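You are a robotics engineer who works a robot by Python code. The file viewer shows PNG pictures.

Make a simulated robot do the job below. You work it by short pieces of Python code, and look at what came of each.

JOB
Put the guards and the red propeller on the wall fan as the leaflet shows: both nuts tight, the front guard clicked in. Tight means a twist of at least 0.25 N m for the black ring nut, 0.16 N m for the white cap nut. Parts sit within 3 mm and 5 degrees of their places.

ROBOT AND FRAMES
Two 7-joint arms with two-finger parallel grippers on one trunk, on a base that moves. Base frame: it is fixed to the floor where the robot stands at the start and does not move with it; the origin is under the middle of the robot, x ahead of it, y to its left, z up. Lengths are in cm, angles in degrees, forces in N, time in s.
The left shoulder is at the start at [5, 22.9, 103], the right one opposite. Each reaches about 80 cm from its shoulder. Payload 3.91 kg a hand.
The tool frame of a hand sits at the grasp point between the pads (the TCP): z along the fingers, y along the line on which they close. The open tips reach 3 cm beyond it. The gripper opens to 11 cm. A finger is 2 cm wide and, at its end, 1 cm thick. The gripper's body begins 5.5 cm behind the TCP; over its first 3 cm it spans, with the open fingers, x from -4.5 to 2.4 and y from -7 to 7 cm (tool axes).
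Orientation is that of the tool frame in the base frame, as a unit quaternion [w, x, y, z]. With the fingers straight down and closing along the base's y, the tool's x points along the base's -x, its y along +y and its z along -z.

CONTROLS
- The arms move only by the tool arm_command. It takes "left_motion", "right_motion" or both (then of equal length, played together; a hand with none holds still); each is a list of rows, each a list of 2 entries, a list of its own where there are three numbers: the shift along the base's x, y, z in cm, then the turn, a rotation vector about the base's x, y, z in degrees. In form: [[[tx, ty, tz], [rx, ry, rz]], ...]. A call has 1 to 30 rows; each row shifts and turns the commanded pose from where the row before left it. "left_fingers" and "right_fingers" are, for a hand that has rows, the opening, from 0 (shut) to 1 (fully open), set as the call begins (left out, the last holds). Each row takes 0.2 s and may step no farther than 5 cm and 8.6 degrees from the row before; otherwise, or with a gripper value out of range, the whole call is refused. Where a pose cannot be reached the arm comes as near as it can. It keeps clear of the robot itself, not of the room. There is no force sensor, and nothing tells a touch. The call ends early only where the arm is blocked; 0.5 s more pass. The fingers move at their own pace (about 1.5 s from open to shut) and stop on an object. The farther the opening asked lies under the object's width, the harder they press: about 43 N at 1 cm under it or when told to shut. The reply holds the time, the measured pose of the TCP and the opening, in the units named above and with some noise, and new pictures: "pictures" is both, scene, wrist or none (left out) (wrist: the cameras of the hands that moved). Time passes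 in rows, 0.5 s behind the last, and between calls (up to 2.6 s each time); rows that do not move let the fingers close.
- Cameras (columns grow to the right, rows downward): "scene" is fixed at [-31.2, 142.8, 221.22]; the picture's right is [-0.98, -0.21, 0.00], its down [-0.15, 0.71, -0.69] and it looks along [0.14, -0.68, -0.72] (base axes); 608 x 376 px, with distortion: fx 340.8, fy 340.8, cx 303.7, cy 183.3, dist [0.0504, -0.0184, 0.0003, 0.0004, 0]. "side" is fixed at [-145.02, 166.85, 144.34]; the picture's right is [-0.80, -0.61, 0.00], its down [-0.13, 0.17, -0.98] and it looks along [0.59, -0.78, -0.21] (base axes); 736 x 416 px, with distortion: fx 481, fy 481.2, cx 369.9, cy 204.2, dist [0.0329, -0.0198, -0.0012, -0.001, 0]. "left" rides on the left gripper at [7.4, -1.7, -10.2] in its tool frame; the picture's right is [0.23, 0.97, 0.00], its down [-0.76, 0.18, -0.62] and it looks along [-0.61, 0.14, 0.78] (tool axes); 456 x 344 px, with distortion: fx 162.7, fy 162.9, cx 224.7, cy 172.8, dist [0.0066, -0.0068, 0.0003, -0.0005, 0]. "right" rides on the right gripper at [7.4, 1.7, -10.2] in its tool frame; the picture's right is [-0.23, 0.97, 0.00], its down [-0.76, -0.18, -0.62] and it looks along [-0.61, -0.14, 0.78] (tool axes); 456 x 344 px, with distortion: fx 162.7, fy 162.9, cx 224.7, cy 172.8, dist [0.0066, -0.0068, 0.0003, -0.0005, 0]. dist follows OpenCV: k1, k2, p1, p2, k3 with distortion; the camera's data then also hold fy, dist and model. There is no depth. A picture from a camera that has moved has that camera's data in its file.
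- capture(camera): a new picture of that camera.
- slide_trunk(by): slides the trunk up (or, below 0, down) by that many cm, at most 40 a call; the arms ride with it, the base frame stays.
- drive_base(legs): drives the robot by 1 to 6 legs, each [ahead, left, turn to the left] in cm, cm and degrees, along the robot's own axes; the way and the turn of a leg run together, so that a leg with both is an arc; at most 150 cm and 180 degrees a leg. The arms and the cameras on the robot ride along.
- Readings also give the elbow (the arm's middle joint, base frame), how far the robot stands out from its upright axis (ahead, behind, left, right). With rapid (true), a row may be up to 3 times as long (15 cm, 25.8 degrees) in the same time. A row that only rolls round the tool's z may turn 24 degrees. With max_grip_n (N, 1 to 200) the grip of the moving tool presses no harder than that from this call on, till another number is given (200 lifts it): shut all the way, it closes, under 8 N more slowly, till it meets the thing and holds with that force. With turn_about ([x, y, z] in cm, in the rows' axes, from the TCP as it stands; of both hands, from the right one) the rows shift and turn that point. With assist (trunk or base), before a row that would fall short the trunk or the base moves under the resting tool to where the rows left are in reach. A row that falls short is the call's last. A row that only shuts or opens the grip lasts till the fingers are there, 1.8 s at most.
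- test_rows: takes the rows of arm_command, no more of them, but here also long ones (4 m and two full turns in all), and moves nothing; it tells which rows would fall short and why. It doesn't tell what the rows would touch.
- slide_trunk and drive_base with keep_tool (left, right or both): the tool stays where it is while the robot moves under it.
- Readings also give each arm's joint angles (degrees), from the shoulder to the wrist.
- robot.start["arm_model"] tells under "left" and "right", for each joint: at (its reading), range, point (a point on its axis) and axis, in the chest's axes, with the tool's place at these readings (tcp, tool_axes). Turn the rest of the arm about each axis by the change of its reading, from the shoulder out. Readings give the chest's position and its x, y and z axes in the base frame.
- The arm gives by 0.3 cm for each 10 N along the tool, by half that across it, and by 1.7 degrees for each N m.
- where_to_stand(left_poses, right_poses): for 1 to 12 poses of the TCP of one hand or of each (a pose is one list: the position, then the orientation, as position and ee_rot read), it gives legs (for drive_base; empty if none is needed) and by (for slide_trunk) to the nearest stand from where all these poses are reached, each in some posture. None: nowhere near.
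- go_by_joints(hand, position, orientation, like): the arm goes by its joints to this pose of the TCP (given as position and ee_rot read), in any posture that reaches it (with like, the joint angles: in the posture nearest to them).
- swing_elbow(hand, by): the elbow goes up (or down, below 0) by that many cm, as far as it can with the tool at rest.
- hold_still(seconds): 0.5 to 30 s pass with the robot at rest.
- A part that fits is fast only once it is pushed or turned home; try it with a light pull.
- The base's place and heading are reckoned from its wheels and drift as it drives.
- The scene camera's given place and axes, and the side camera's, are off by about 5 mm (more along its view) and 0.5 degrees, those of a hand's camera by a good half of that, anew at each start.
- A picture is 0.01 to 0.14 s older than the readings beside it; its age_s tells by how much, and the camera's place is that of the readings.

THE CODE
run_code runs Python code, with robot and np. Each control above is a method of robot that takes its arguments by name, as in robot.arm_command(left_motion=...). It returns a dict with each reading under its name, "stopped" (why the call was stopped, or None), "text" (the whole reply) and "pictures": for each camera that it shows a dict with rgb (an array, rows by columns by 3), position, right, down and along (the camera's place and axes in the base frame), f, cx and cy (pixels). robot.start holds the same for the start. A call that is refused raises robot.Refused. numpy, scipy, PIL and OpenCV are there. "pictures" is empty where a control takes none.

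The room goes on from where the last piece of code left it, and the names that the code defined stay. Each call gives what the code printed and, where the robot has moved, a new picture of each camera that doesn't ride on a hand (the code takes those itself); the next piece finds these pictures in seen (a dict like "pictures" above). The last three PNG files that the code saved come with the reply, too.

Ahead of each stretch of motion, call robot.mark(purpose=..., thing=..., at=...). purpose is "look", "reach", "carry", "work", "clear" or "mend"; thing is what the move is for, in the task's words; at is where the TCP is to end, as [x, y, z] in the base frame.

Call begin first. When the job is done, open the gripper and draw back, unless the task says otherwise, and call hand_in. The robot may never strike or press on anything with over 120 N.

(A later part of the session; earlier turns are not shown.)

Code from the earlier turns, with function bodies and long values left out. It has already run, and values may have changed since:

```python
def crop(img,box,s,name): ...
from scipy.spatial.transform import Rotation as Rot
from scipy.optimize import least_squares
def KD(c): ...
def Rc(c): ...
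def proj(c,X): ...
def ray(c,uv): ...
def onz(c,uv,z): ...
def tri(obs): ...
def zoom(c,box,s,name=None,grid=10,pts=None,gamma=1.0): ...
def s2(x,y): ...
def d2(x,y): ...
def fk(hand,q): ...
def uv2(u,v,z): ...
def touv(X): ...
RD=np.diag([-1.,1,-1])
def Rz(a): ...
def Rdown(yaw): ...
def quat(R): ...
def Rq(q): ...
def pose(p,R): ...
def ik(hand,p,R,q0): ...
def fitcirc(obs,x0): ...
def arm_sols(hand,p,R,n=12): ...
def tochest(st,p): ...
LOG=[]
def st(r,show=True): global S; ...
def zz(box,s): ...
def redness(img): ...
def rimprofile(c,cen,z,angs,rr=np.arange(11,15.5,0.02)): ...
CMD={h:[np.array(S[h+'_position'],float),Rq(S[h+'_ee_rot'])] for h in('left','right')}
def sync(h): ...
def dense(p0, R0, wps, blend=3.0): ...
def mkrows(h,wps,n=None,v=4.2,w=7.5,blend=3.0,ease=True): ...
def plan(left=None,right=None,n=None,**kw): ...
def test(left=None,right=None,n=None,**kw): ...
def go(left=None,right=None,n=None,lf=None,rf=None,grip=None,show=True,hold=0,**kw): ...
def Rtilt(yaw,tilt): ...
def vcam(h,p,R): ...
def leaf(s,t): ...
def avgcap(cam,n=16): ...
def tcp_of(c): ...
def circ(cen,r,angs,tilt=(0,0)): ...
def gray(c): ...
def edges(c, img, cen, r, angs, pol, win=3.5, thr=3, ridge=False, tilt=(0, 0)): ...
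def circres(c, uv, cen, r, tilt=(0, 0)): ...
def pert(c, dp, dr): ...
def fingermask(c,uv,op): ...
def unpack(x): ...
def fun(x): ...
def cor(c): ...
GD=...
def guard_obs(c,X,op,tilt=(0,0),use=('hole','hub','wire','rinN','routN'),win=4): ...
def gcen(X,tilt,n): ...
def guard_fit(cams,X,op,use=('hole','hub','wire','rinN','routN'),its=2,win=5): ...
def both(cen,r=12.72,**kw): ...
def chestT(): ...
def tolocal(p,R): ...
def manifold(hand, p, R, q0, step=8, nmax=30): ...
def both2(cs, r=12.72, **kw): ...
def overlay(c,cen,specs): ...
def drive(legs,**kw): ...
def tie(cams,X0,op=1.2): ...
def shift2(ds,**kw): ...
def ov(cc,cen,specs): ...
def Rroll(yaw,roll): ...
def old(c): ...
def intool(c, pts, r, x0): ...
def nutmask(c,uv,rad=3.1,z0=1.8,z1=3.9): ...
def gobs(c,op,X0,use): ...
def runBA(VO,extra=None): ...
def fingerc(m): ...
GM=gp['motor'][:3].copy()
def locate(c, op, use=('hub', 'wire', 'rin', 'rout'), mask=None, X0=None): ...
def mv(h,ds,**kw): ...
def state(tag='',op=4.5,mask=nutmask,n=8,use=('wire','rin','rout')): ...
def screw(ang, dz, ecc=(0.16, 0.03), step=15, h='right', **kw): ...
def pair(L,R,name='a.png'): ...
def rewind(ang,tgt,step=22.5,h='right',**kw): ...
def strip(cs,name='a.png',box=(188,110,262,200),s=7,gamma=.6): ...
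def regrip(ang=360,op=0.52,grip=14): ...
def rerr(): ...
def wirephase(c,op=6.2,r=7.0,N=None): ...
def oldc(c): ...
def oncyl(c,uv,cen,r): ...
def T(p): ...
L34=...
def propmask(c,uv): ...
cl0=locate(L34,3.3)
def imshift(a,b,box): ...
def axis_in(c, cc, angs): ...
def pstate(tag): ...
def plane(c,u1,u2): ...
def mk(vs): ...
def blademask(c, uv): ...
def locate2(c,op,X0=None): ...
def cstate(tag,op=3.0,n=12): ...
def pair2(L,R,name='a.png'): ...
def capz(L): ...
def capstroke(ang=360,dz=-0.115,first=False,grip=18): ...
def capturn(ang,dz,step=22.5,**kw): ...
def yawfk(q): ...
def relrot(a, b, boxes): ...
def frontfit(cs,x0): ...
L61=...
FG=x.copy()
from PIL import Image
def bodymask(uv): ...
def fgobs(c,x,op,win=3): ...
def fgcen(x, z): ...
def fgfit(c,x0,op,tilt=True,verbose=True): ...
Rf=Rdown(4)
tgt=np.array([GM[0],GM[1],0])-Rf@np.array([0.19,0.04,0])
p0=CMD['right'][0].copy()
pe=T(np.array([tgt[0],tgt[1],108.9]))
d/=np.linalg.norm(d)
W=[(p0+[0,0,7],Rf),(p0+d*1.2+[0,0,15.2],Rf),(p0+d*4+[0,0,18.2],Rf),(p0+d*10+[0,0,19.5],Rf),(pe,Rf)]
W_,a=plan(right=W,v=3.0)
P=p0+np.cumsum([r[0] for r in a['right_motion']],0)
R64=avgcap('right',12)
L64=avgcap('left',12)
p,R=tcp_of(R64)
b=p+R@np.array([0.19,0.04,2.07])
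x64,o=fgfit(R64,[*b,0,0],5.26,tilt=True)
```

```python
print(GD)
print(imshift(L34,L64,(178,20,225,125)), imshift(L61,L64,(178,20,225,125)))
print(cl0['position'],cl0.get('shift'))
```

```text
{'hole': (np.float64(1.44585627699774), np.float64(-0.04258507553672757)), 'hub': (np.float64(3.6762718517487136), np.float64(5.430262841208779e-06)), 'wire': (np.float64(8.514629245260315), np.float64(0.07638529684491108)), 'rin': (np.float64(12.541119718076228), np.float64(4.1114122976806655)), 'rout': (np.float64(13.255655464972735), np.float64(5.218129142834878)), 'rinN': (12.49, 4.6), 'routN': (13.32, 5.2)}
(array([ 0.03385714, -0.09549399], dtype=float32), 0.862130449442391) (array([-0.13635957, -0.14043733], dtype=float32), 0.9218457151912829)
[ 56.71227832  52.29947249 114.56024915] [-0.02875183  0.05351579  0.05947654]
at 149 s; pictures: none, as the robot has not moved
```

```python
def bodymask(*a):
    uv=a[-1]; cam=a[0]['cam'] if len(a)>1 else 'right'
    if cam=='right': return uv[:,1] < 211-(uv[:,0]-160)*(23/150.)-3
    return uv[:,1] < 184+(uv[:,0]-107)*(36/241.)-3
def rimfit(c,op,show=None):
    cc=cor(c); rd=redness(c['rgb'])*100; x=GM.copy()
    for it in range(3):
        cp=cc['position'][:2]-x[:2]
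        uv=edges(cc,rd,gcen(x,(0,0),'rout'),GD['rout'][0],np.arange(0,360,1.),-1,4 if it==0 else 2,thr=6)
        uv=uv[bodymask(c,uv)&fingermask(c,uv,op)]
        uv2=edges(cc,rd,gcen(x,(0,0),'rin'),GD['rin'][0],np.arange(0,360,1.),1,4 if it==0 else 2,thr=6)
        uv2=uv2[bodymask(c,uv2)&fingermask(c,uv2,op)]
        s=least_squares(lambda x:np.r_[circres(cc,uv,gcen(x,(0,0),'rout'),GD['rout'][0]),.5*circres(cc,uv2,gcen(x,(0,0),'rin'),GD['rin'][0])],x,loss='cauchy',f_scale=.3); x=s.x
    print('rim at',x.round(2),'GM',GM.round(2),len(uv),len(uv2),np.median(abs(s.fun)).round(2))
    if show: zoom(c,(80,0,370,210),4.5,show,pts=[uv,uv2,proj(cc,circ(gcen(x,(0,0),'rout'),GD['rout'][0],range(0,360,10)))])
    return x
xr=rimfit(R64,5.26,'r.png')
xt,_=fgfit(R64,x64,5.26,tilt=False)
print('ring centre (tilt)',fgcen(x64,FG[2]).round(2),'(no tilt)',fgcen(xt,FG[2]).round(2))
# left camera
def leftring(L,x0,show=None,win=5):
    cl=dict(cl0); cl['rgb']=L['rgb']; g=L['rgb'].astype(float).min(2); x=np.array(x0,float)
    for it in range(3):
        uv=edges(cl,g,fgcen(x,FG[2]),FG[3],np.arange(40,215,1.5),1,win=win if it==0 else 3.5,thr=2,ridge=True,tilt=x[3:5])
        uv=uv[bodymask(L,uv)]
        s=least_squares(lambda y:np.r_[circres(cl,uv,fgcen(np.r_[y,x[3:5]],FG[2]),FG[3],x[3:5]),(y-np.array(x0[:3]))*.5],x[:3],loss='cauchy',f_scale=.3); x[:3]=s.x
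    print('left: ring centre',fgcen(x,FG[2]).round(2),len(uv),np.median(abs(s.fun)).round(2))
    if show: zoom(L,(0,0,240,200),5,show,pts=[uv,proj(cl,circ(fgcen(x,FG[2]),FG[3],range(0,360,10),x[3:5])),proj(cl,circ(fgcen(x,FG[4]),FG[5],range(0,360,10),x[3:5])),proj(cl,circ([GM[0],GM[1],96.3],13.28,range(0,360,10)))])
    return x
xl=leftring(L64,np.r_[xt[:3]+GM-xr,0,0],'l.png')
```

```text
rim at [73.22 37.19 90.98] GM [73.21 37.38 91.08] 198 187 0.4
badge top [ 73.53  37.19 106.69] tilt deg [-0.  0.] n [85, 137] res 0.2 in tool [0.19 0.02 2.11]
ring centre (tilt) [ 73.5   37.19 101.34] (no tilt) [ 73.53  37.19 101.31]
left: ring centre [ 73.56  37.36 101.46] 80 0.1
at 149 s; pictures: r.png, l.png
```

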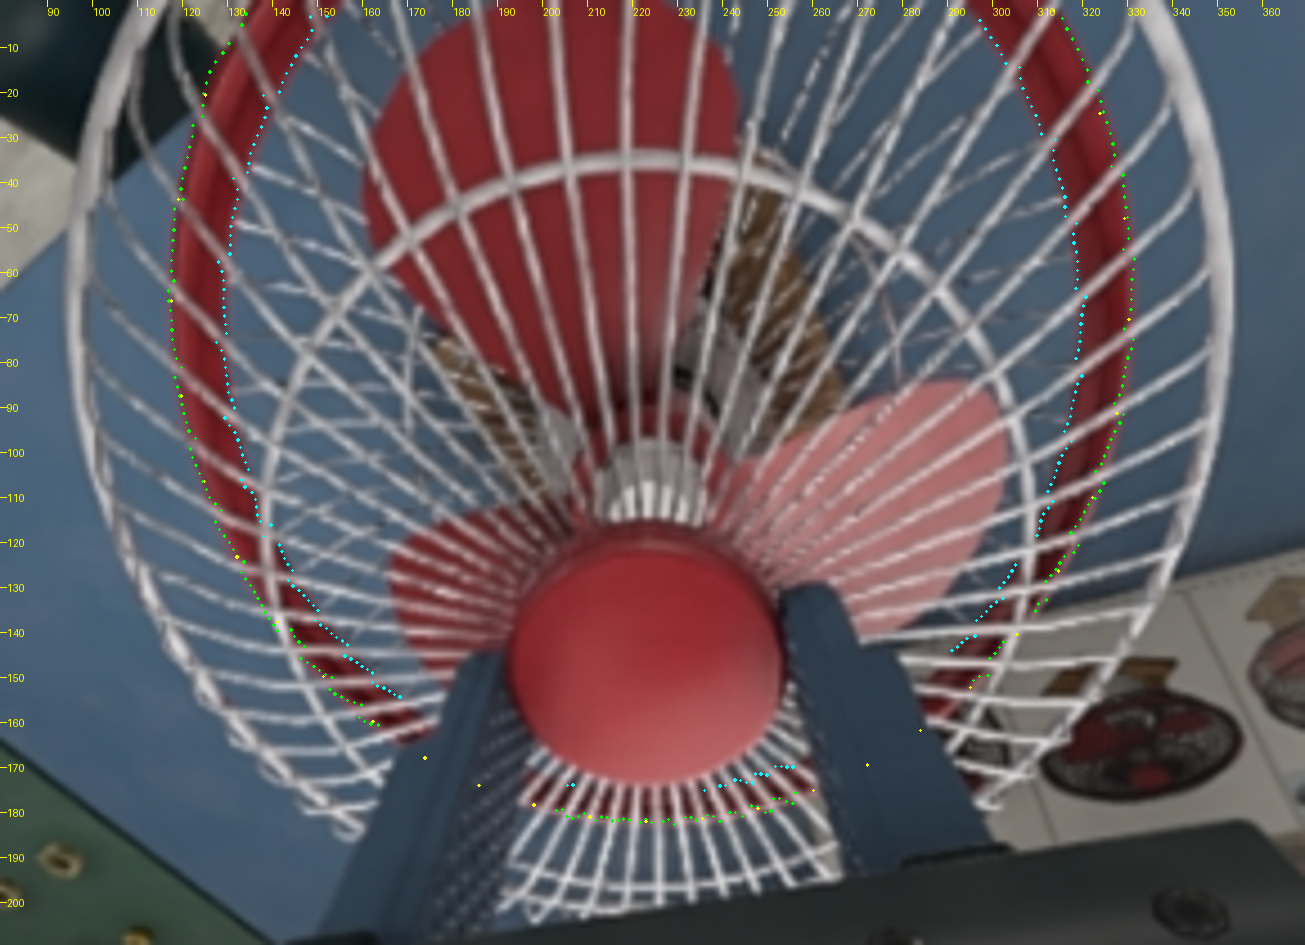

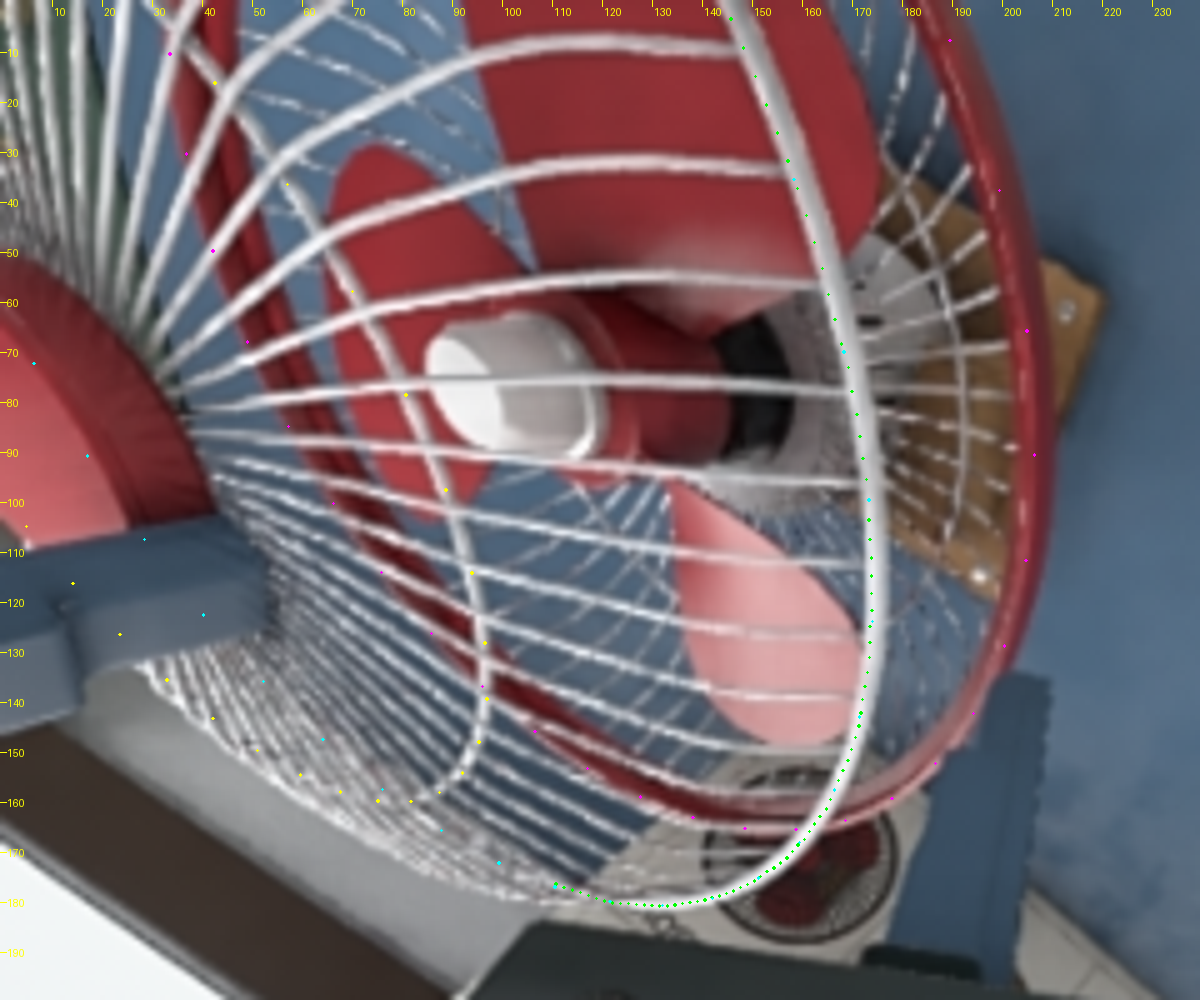

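```python
mv('right',[(-0.3,0.0,-2.5),(-0.3,0,-4.5)],v=1.3)
R65=avgcap('right',12); L65=avgcap('left',12)
p,R=tcp_of(R65); b=p+R@np.array([0.19,0.02,2.1])
x65,o=fgfit(R65,[*b,0,0],5.26,tilt=False)
xr=rimfit(R65,5.26)
print('ring centre',fgcen(x65,FG[2]).round(2))
xl=leftring(L65,np.r_[73.25,37.37,96.95+5.38,0,0],'l.png',win=4)
zoom(R65,(70,0,380,215),4.5,'r.png')
```

```text
t 149.9 stopped None base [45.9, 17.39, 31.0] chest [45.86, 17.44, 110.12]
  left [ 64.14  54.15 104.03] uv [ 78.84  28.81 104.03] ypr [ 29.1 -10.9 -18.8] open 3.25 q [ -39  112   56  124  -54   76 -131]
  right [ 73.17  37.37 104.32] uv [ 81.56   9.95 104.32] ypr [ 3.9  0.1 -0. ] open 5.26 q [117  12 -92 104 -63  87 -62]
  err right [-0.05  0.18 -0.14] [-0.   0.1 -0.1]
badge top [ 73.12  37.18 102.3 ] tilt deg [-0.  0.] n [85, 135] res 0.2 in tool [0.19 0.04 2.11]
rim at [73.38 37.49 91.03] GM [73.21 37.38 91.08] 141 180 0.58
ring centre [73.12 37.18 96.92]
left: ring centre [73.06 37.35 96.92] 82 0.1
at 150 s; pictures: scene, side, l.png, r.png
```

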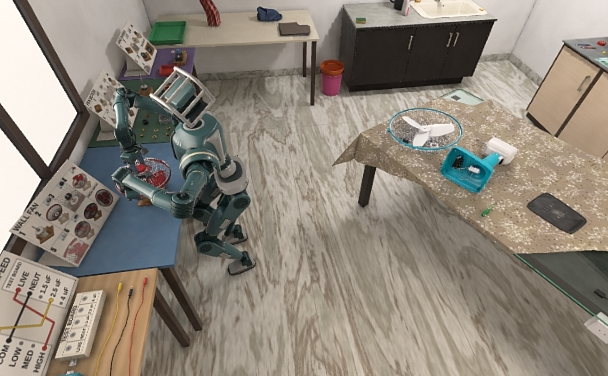

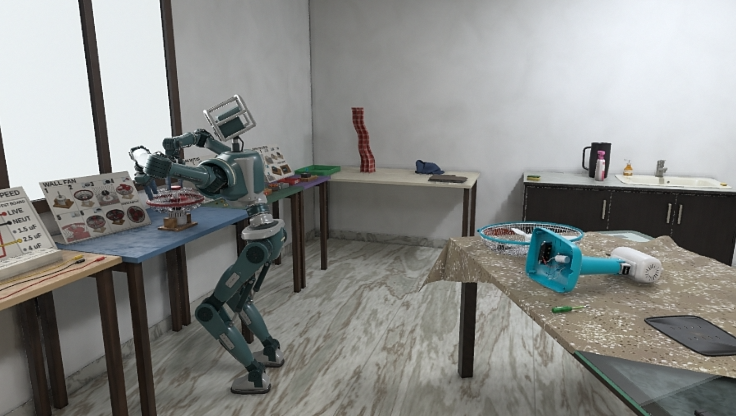

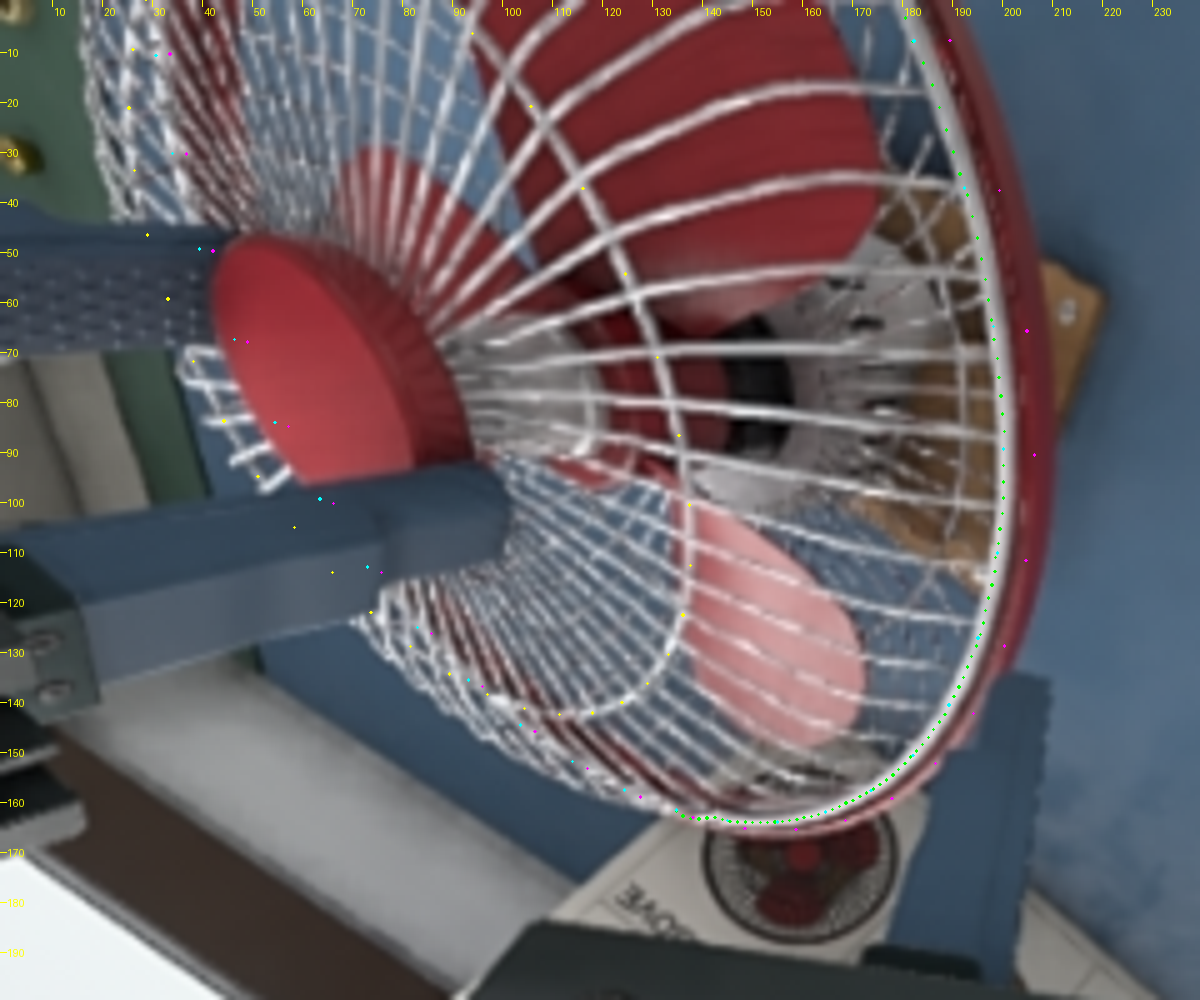

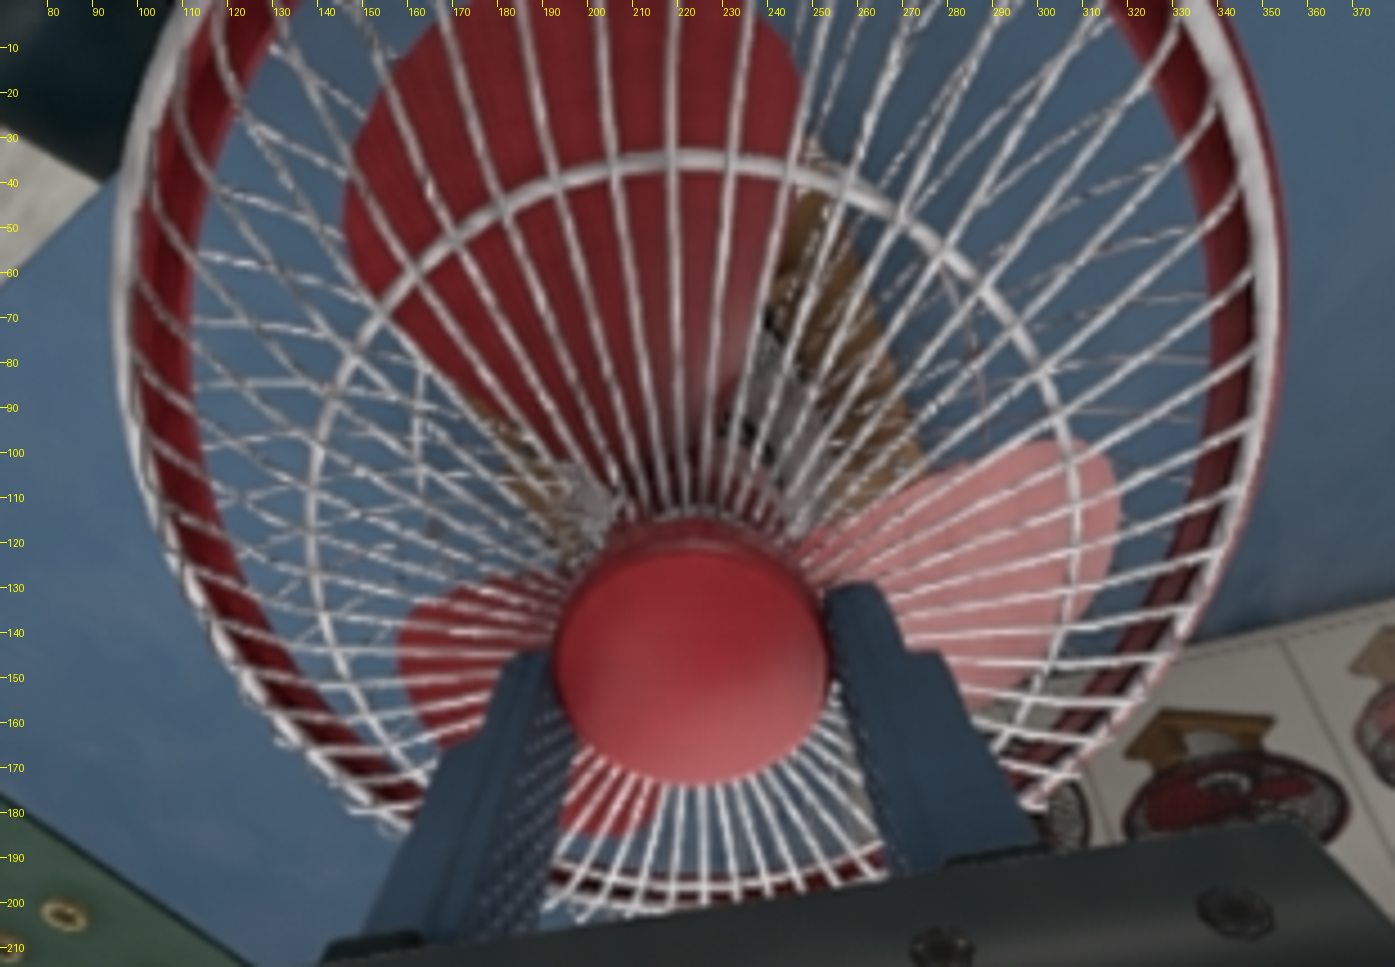

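```python
def rinfit(c,op,show=None,z=None):
    cc=cor(c); rd=redness(c['rgb'])*100; x=GM.copy()
    for it in range(3):
        uv2=edges(cc,rd,gcen(x,(0,0),'rin'),GD['rin'][0],np.arange(0,360,.5),1,4 if it==0 else 2.2,thr=9)
        uv2=uv2[bodymask(c,uv2)&fingermask(c,uv2,op)]
        s=least_squares(lambda x:np.r_[circres(cc,uv2,gcen(x,(0,0),'rin'),GD['rin'][0]),[] if z is None else 100*(x[2]-z)],x,loss='cauchy',f_scale=.3); x=s.x
    print('rim(in) at',x.round(2),len(uv2),np.median(abs(s.fun)).round(2))
    if show: zoom(c,(80,0,370,210),4.5,show,pts=[uv2,proj(cc,circ(gcen(x,(0,0),'rin'),GD['rin'][0],range(0,360,10)))])
    return x
a=rinfit(R64,5.26); a=rinfit(R64,5.26,z=90.98)
a=rinfit(R65,5.26,'r.png'); a=rinfit(R65,5.26,z=91.05)
print('ring65',fgcen(x65,FG[2]).round(2),'ring64',fgcen(xt,FG[2]).round(2))
strip([R65],'a.png',(88,30,128,110),10,0.8); strip([R65],'b.png',(325,30,365,110),10,0.8)
Image.fromarray(np.hstack([np.array(Image.open('a.png').convert('RGB')),np.array(Image.open('b.png').convert('RGB'))])).save('a.png')
import os; os.remove('b.png')
```

```text
rim(in) at [73.31 37.2  90.91] 340 0.39
rim(in) at [73.31 37.2  90.91] 340 0.39
rim(in) at [73.36 37.22 91.08] 338 0.31
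rim(in) at [73.36 37.22 91.07] 338 0.3
ring65 [73.12 37.18 96.92] ring64 [ 73.53  37.19 101.31]
at 150 s; pictures: r.png, a.png
```

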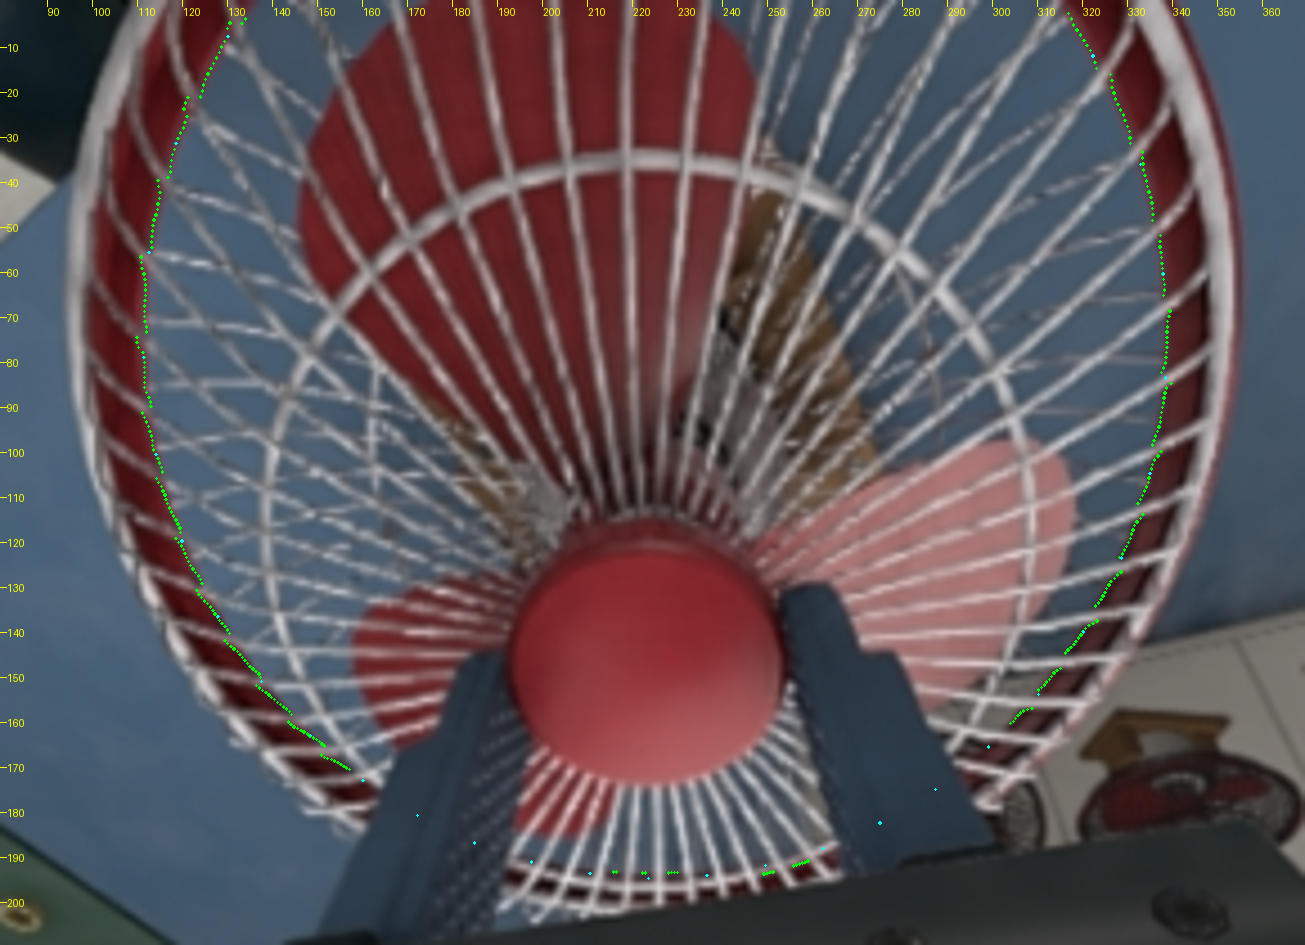

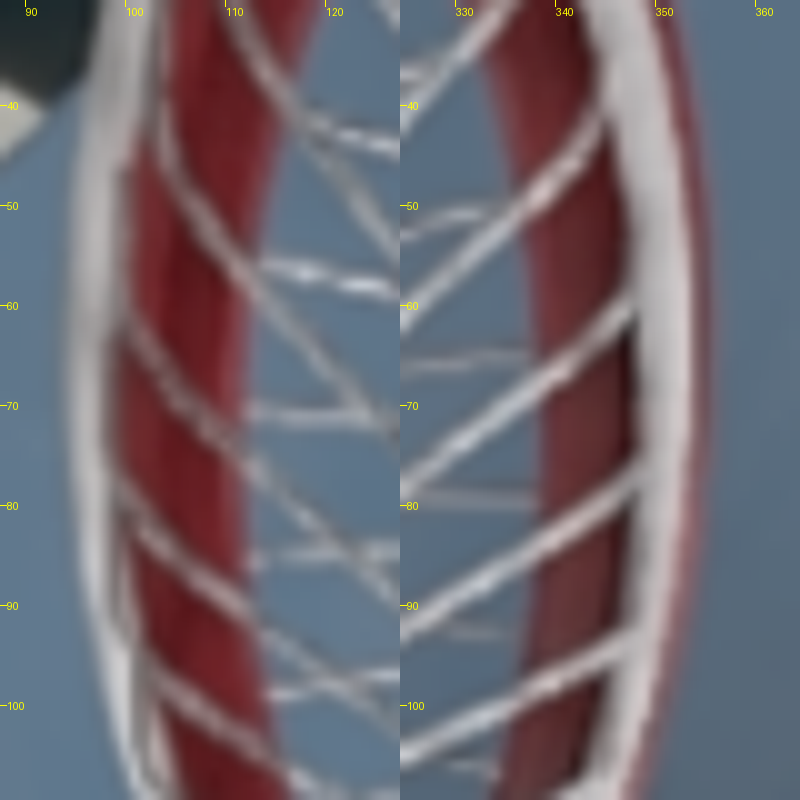

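```python
robot.mark(purpose='work',thing='front guard',at=[73.35,37.4,103.2])
Z0=CMD['right'][0][2]; 
def gstate(tag,zg,op=None,show=True):
    Rr=avgcap('right',12); Ll=avgcap('left',12); op=op or S['right_opening']
    p,R=tcp_of(Rr); b=p+R@np.array([0.19,0.02,2.1])
    x,o=fgfit(Rr,[*b,0,0],op,tilt=True)
    xr=rinfit(Rr,op)
    print(tag,'ring (right cam, tied to rim)',(fgcen(x,FG[2])-xr+GM).round(2),'unloaded ring z would be',round(96.92+CMD['right'][0][2]-Z0,2))
    xl=leftring(Ll,np.r_[GM[0],GM[1],zg+5.38,0,0],None,win=3.5)
    if show:
        zoom(Ll,(20,0,230,180),6,'l.png'); zoom(Rr,(70,0,380,215),4.5,'r.png')
    return Rr,Ll
mv('right',[(0.14,0.04,-0.35),(0.14,0.04,-1.3)],v=0.35)
R66,L66=gstate('66',96.0)
```

```text
t 151.1 stopped None base [45.9, 17.39, 31.0] chest [45.83, 17.39, 110.15]
  left [ 64.13  54.1  104.06] uv [ 78.82  28.77 104.06] ypr [ 29.1 -10.9 -18.8] open 3.25 q [ -39  112   56  124  -54   76 -131]
  right [ 73.47  37.4  103.28] uv [ 81.85   9.87 103.28] ypr [ 3.8  0.  -0. ] open 5.26 q [116  11 -93 104 -65  86 -62]
  err right [0.11 0.17 0.12] [ 0.   0.  -0.2]
badge top [ 73.31  37.18 101.26] tilt deg [-0.37 -0.14] n [84, 136] res 0.15 in tool [0.16 0.04 2.1 ]
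rim(in) at [73.3  37.12 90.98] 337 0.28
66 ring (right cam, tied to rim) [73.19 37.43 95.98] unloaded ring z would be 95.62
left: ring centre [73.33 37.42 95.88] 83 0.1
at 151 s; pictures: scene, side, l.png, r.png
```

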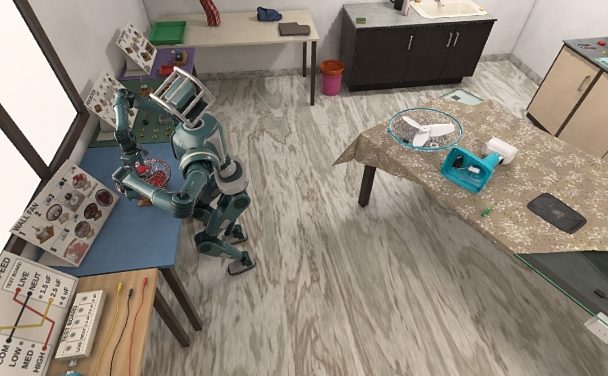

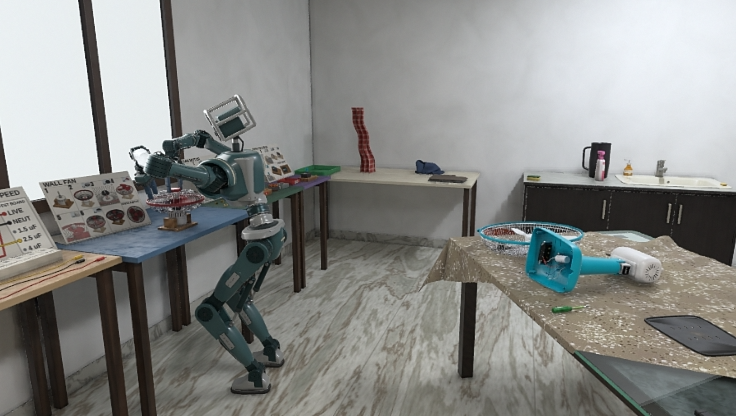

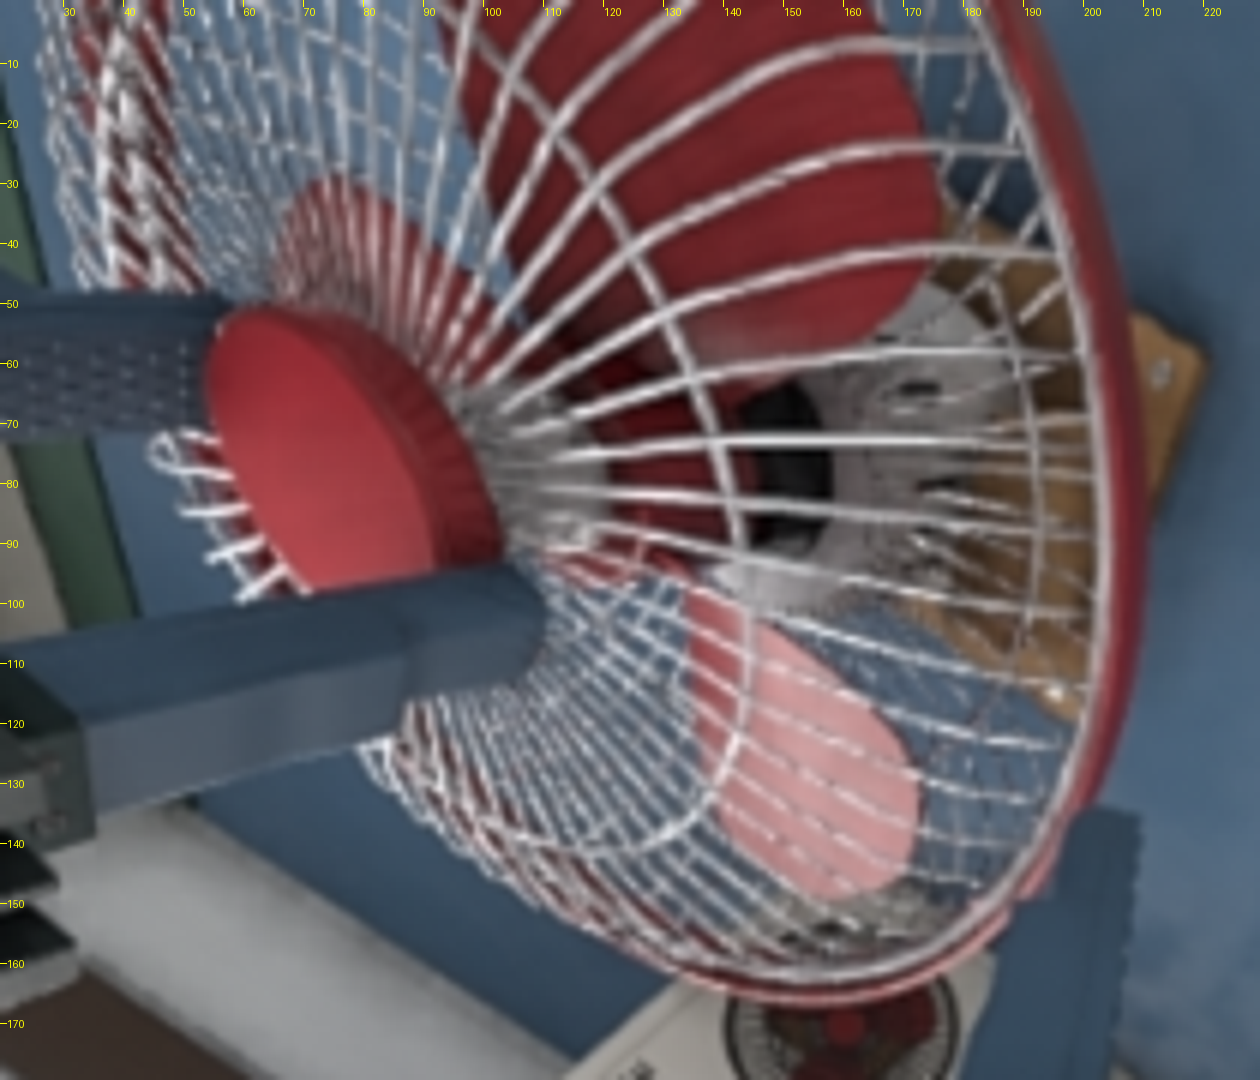

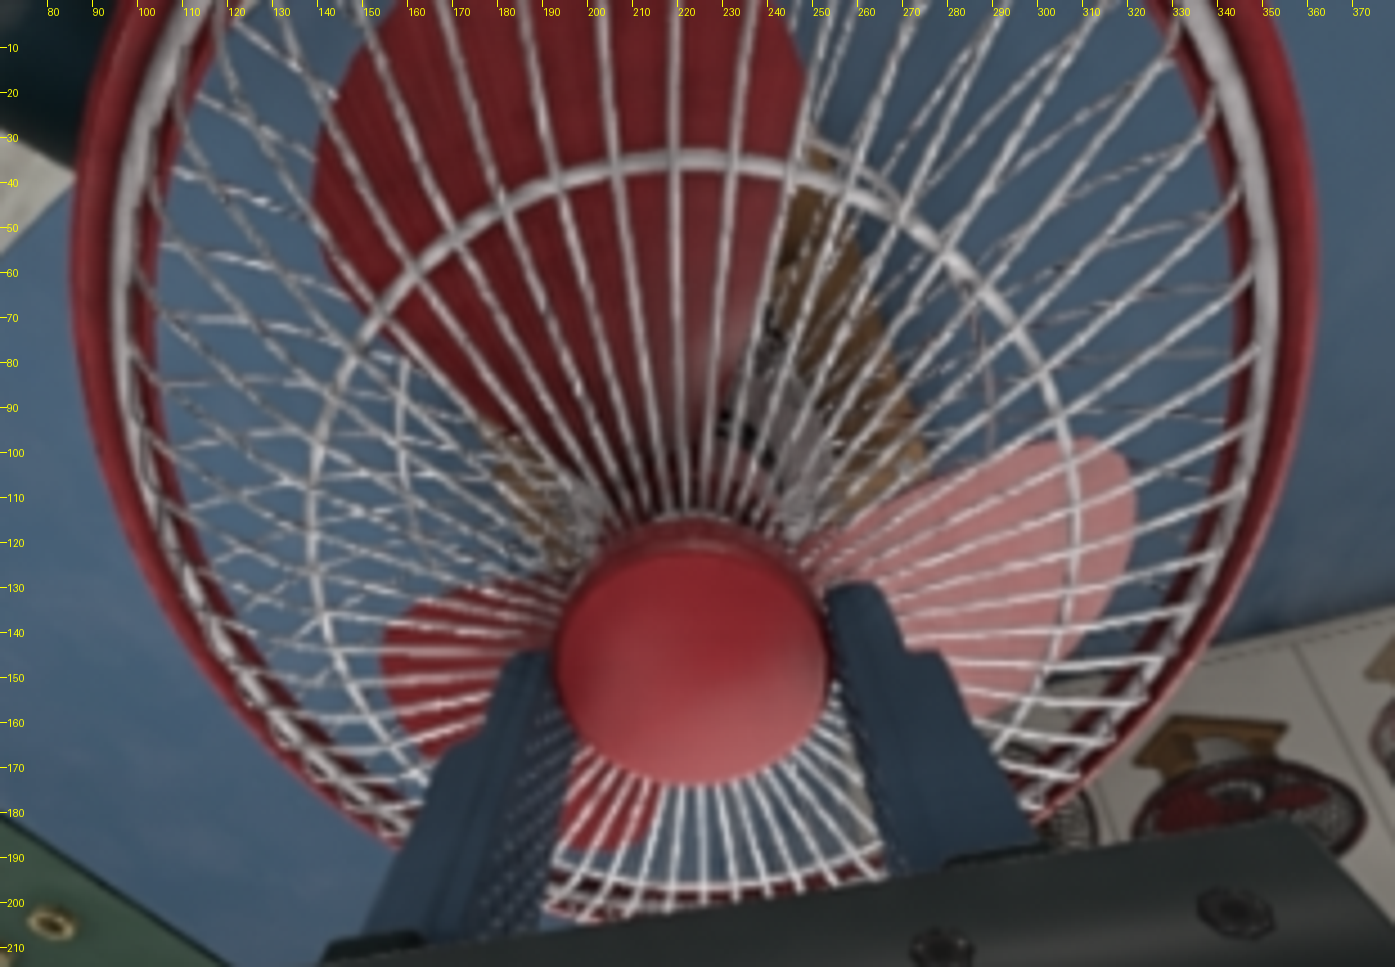

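```python
mv('right',[(0,0,-0.75)],v=0.25)
R67,L67=gstate('67',95.8)
print('badge shift in left cam',imshift(L66,L67,(60,48,104,92)),'rim shift',imshift(L66,L67,(203,30,225,100)))
print('per cm (65->66 ~1.03cm)', np.array(proj(cl0,[[73.2,37.4,101.3]]))-np.array(proj(cl0,[[73.2,37.4,102.3]])))
```

```text
t 152.2 stopped None base [45.9, 17.39, 31.0] chest [45.76, 17.31, 110.12]
  left [ 64.06  54.25 104.26] uv [ 78.8   28.93 104.26] ypr [ 29.1 -10.9 -18.8] open 3.25 q [ -39  112   56  124  -54   76 -131]
  right [ 73.46  37.39 103.28] uv [ 81.84   9.87 103.28] ypr [ 3.8 -0.1  0. ] open 5.26 q [116  11 -93 104 -65  86 -62]
  err right [0.1  0.16 0.87] [ 0.  -0.1 -0.2]
badge top [ 73.31  37.18 101.26] tilt deg [-0.31 -0.1 ] n [84, 136] res 0.18 in tool [0.17 0.04 2.11]
rim(in) at [73.31 37.12 91.  ] 331 0.29
67 ring (right cam, tied to rim) [73.18 37.43 95.97] unloaded ring z would be 94.87
left: ring centre [73.35 37.44 95.88] 82 0.09
badge shift in left cam (array([0.04641879, 0.23154598], dtype=float32), 0.9528586387211447) rim shift (array([0.0399287, 0.2697595], dtype=float32), 0.9811070049835551)
per cm (65->66 ~1.03cm) [[10.20268673 -0.77609858]]
at 152 s; pictures: scene, side, l.png, r.png
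```

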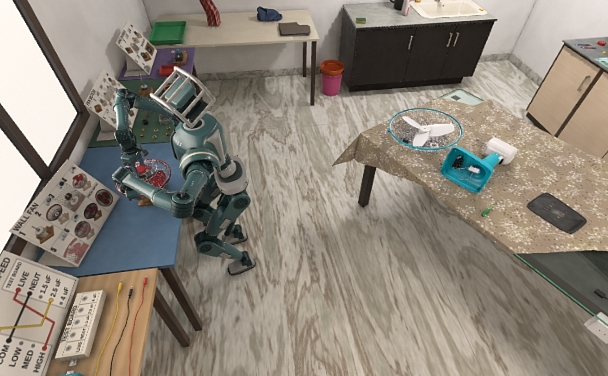

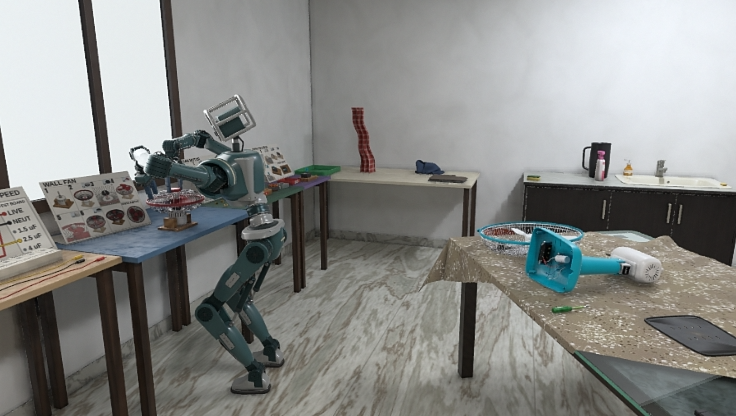

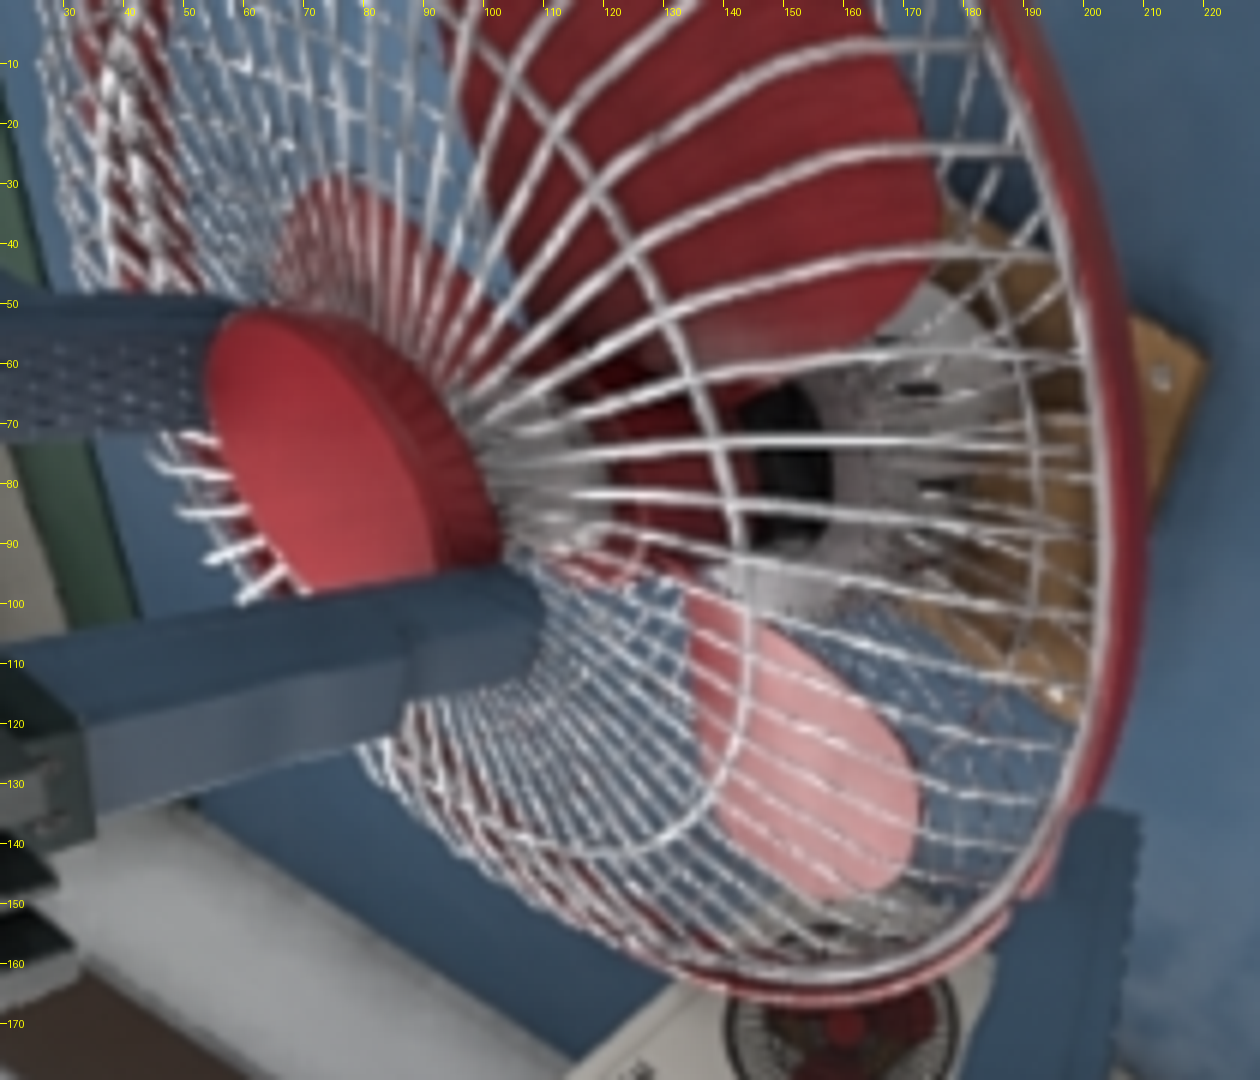

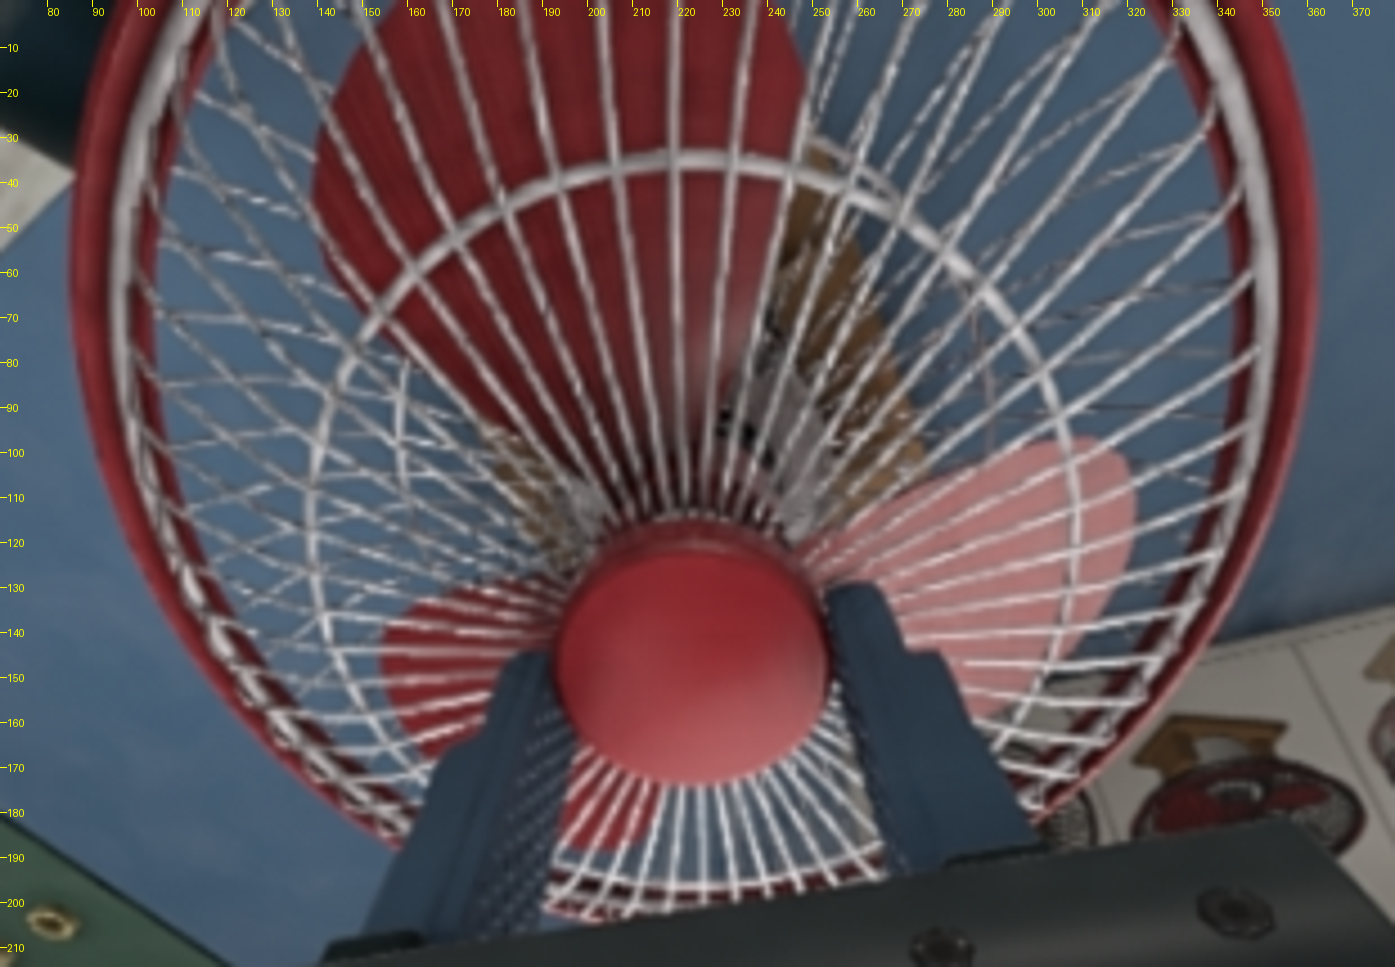

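```python
mv('right',[(0,0,1.27)],v=0.45)
R68,L68=gstate('68',95.9)
print('badge shift in left cam',imshift(L66,L68,(60,48,104,92)),'rim shift',imshift(L66,L68,(203,30,225,100)))
print('right cam: rim shift',imshift(R66,R68,(80,30,94,100)),imshift(R66,R68,(355,30,370,100)),'badge',imshift(R66,R68,(200,105,245,130)))
```

```text
t 153.4 stopped None base [45.9, 17.39, 31.0] chest [45.87, 17.43, 109.94]
  left [ 64.05  54.23 103.97] uv [ 78.79  28.92 103.97] ypr [ 29.1 -10.8 -18.8] open 3.25 q [ -39  112   56  123  -54   76 -131]
  right [ 73.46  37.4  103.28] uv [ 81.84   9.88 103.28] ypr [ 3.8 -0.1  0. ] open 5.26 q [116  11 -93 104 -65  86 -62]
  err right [ 0.1   0.17 -0.4 ] [ 0.  -0.1 -0.2]
badge top [ 73.31  37.19 101.26] tilt deg [-0.35 -0.12] n [84, 136] res 0.17 in tool [0.17 0.04 2.1 ]
rim(in) at [73.3  37.12 90.99] 337 0.28
68 ring (right cam, tied to rim) [73.19 37.44 95.98] unloaded ring z would be 96.14
left: ring centre [73.27 37.4  95.9 ] 83 0.09
badge shift in left cam (array([-0.11150995, -0.57173145], dtype=float32), 0.9506286929379112) rim shift (array([ 0.2971976, -0.2094526], dtype=float32), 0.957941707224333)
right cam: rim shift (array([-0.21024804, -0.45803314], dtype=float32), 0.9729358758558628) (array([-0.0731585 , -0.03096856], dtype=float32), 0.9986230384566773) badge (array([-0.00732707,  0.00290686], dtype=float32), 0.9919789767147787)
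at 153 s; pictures: scene, side, l.png, r.png
```

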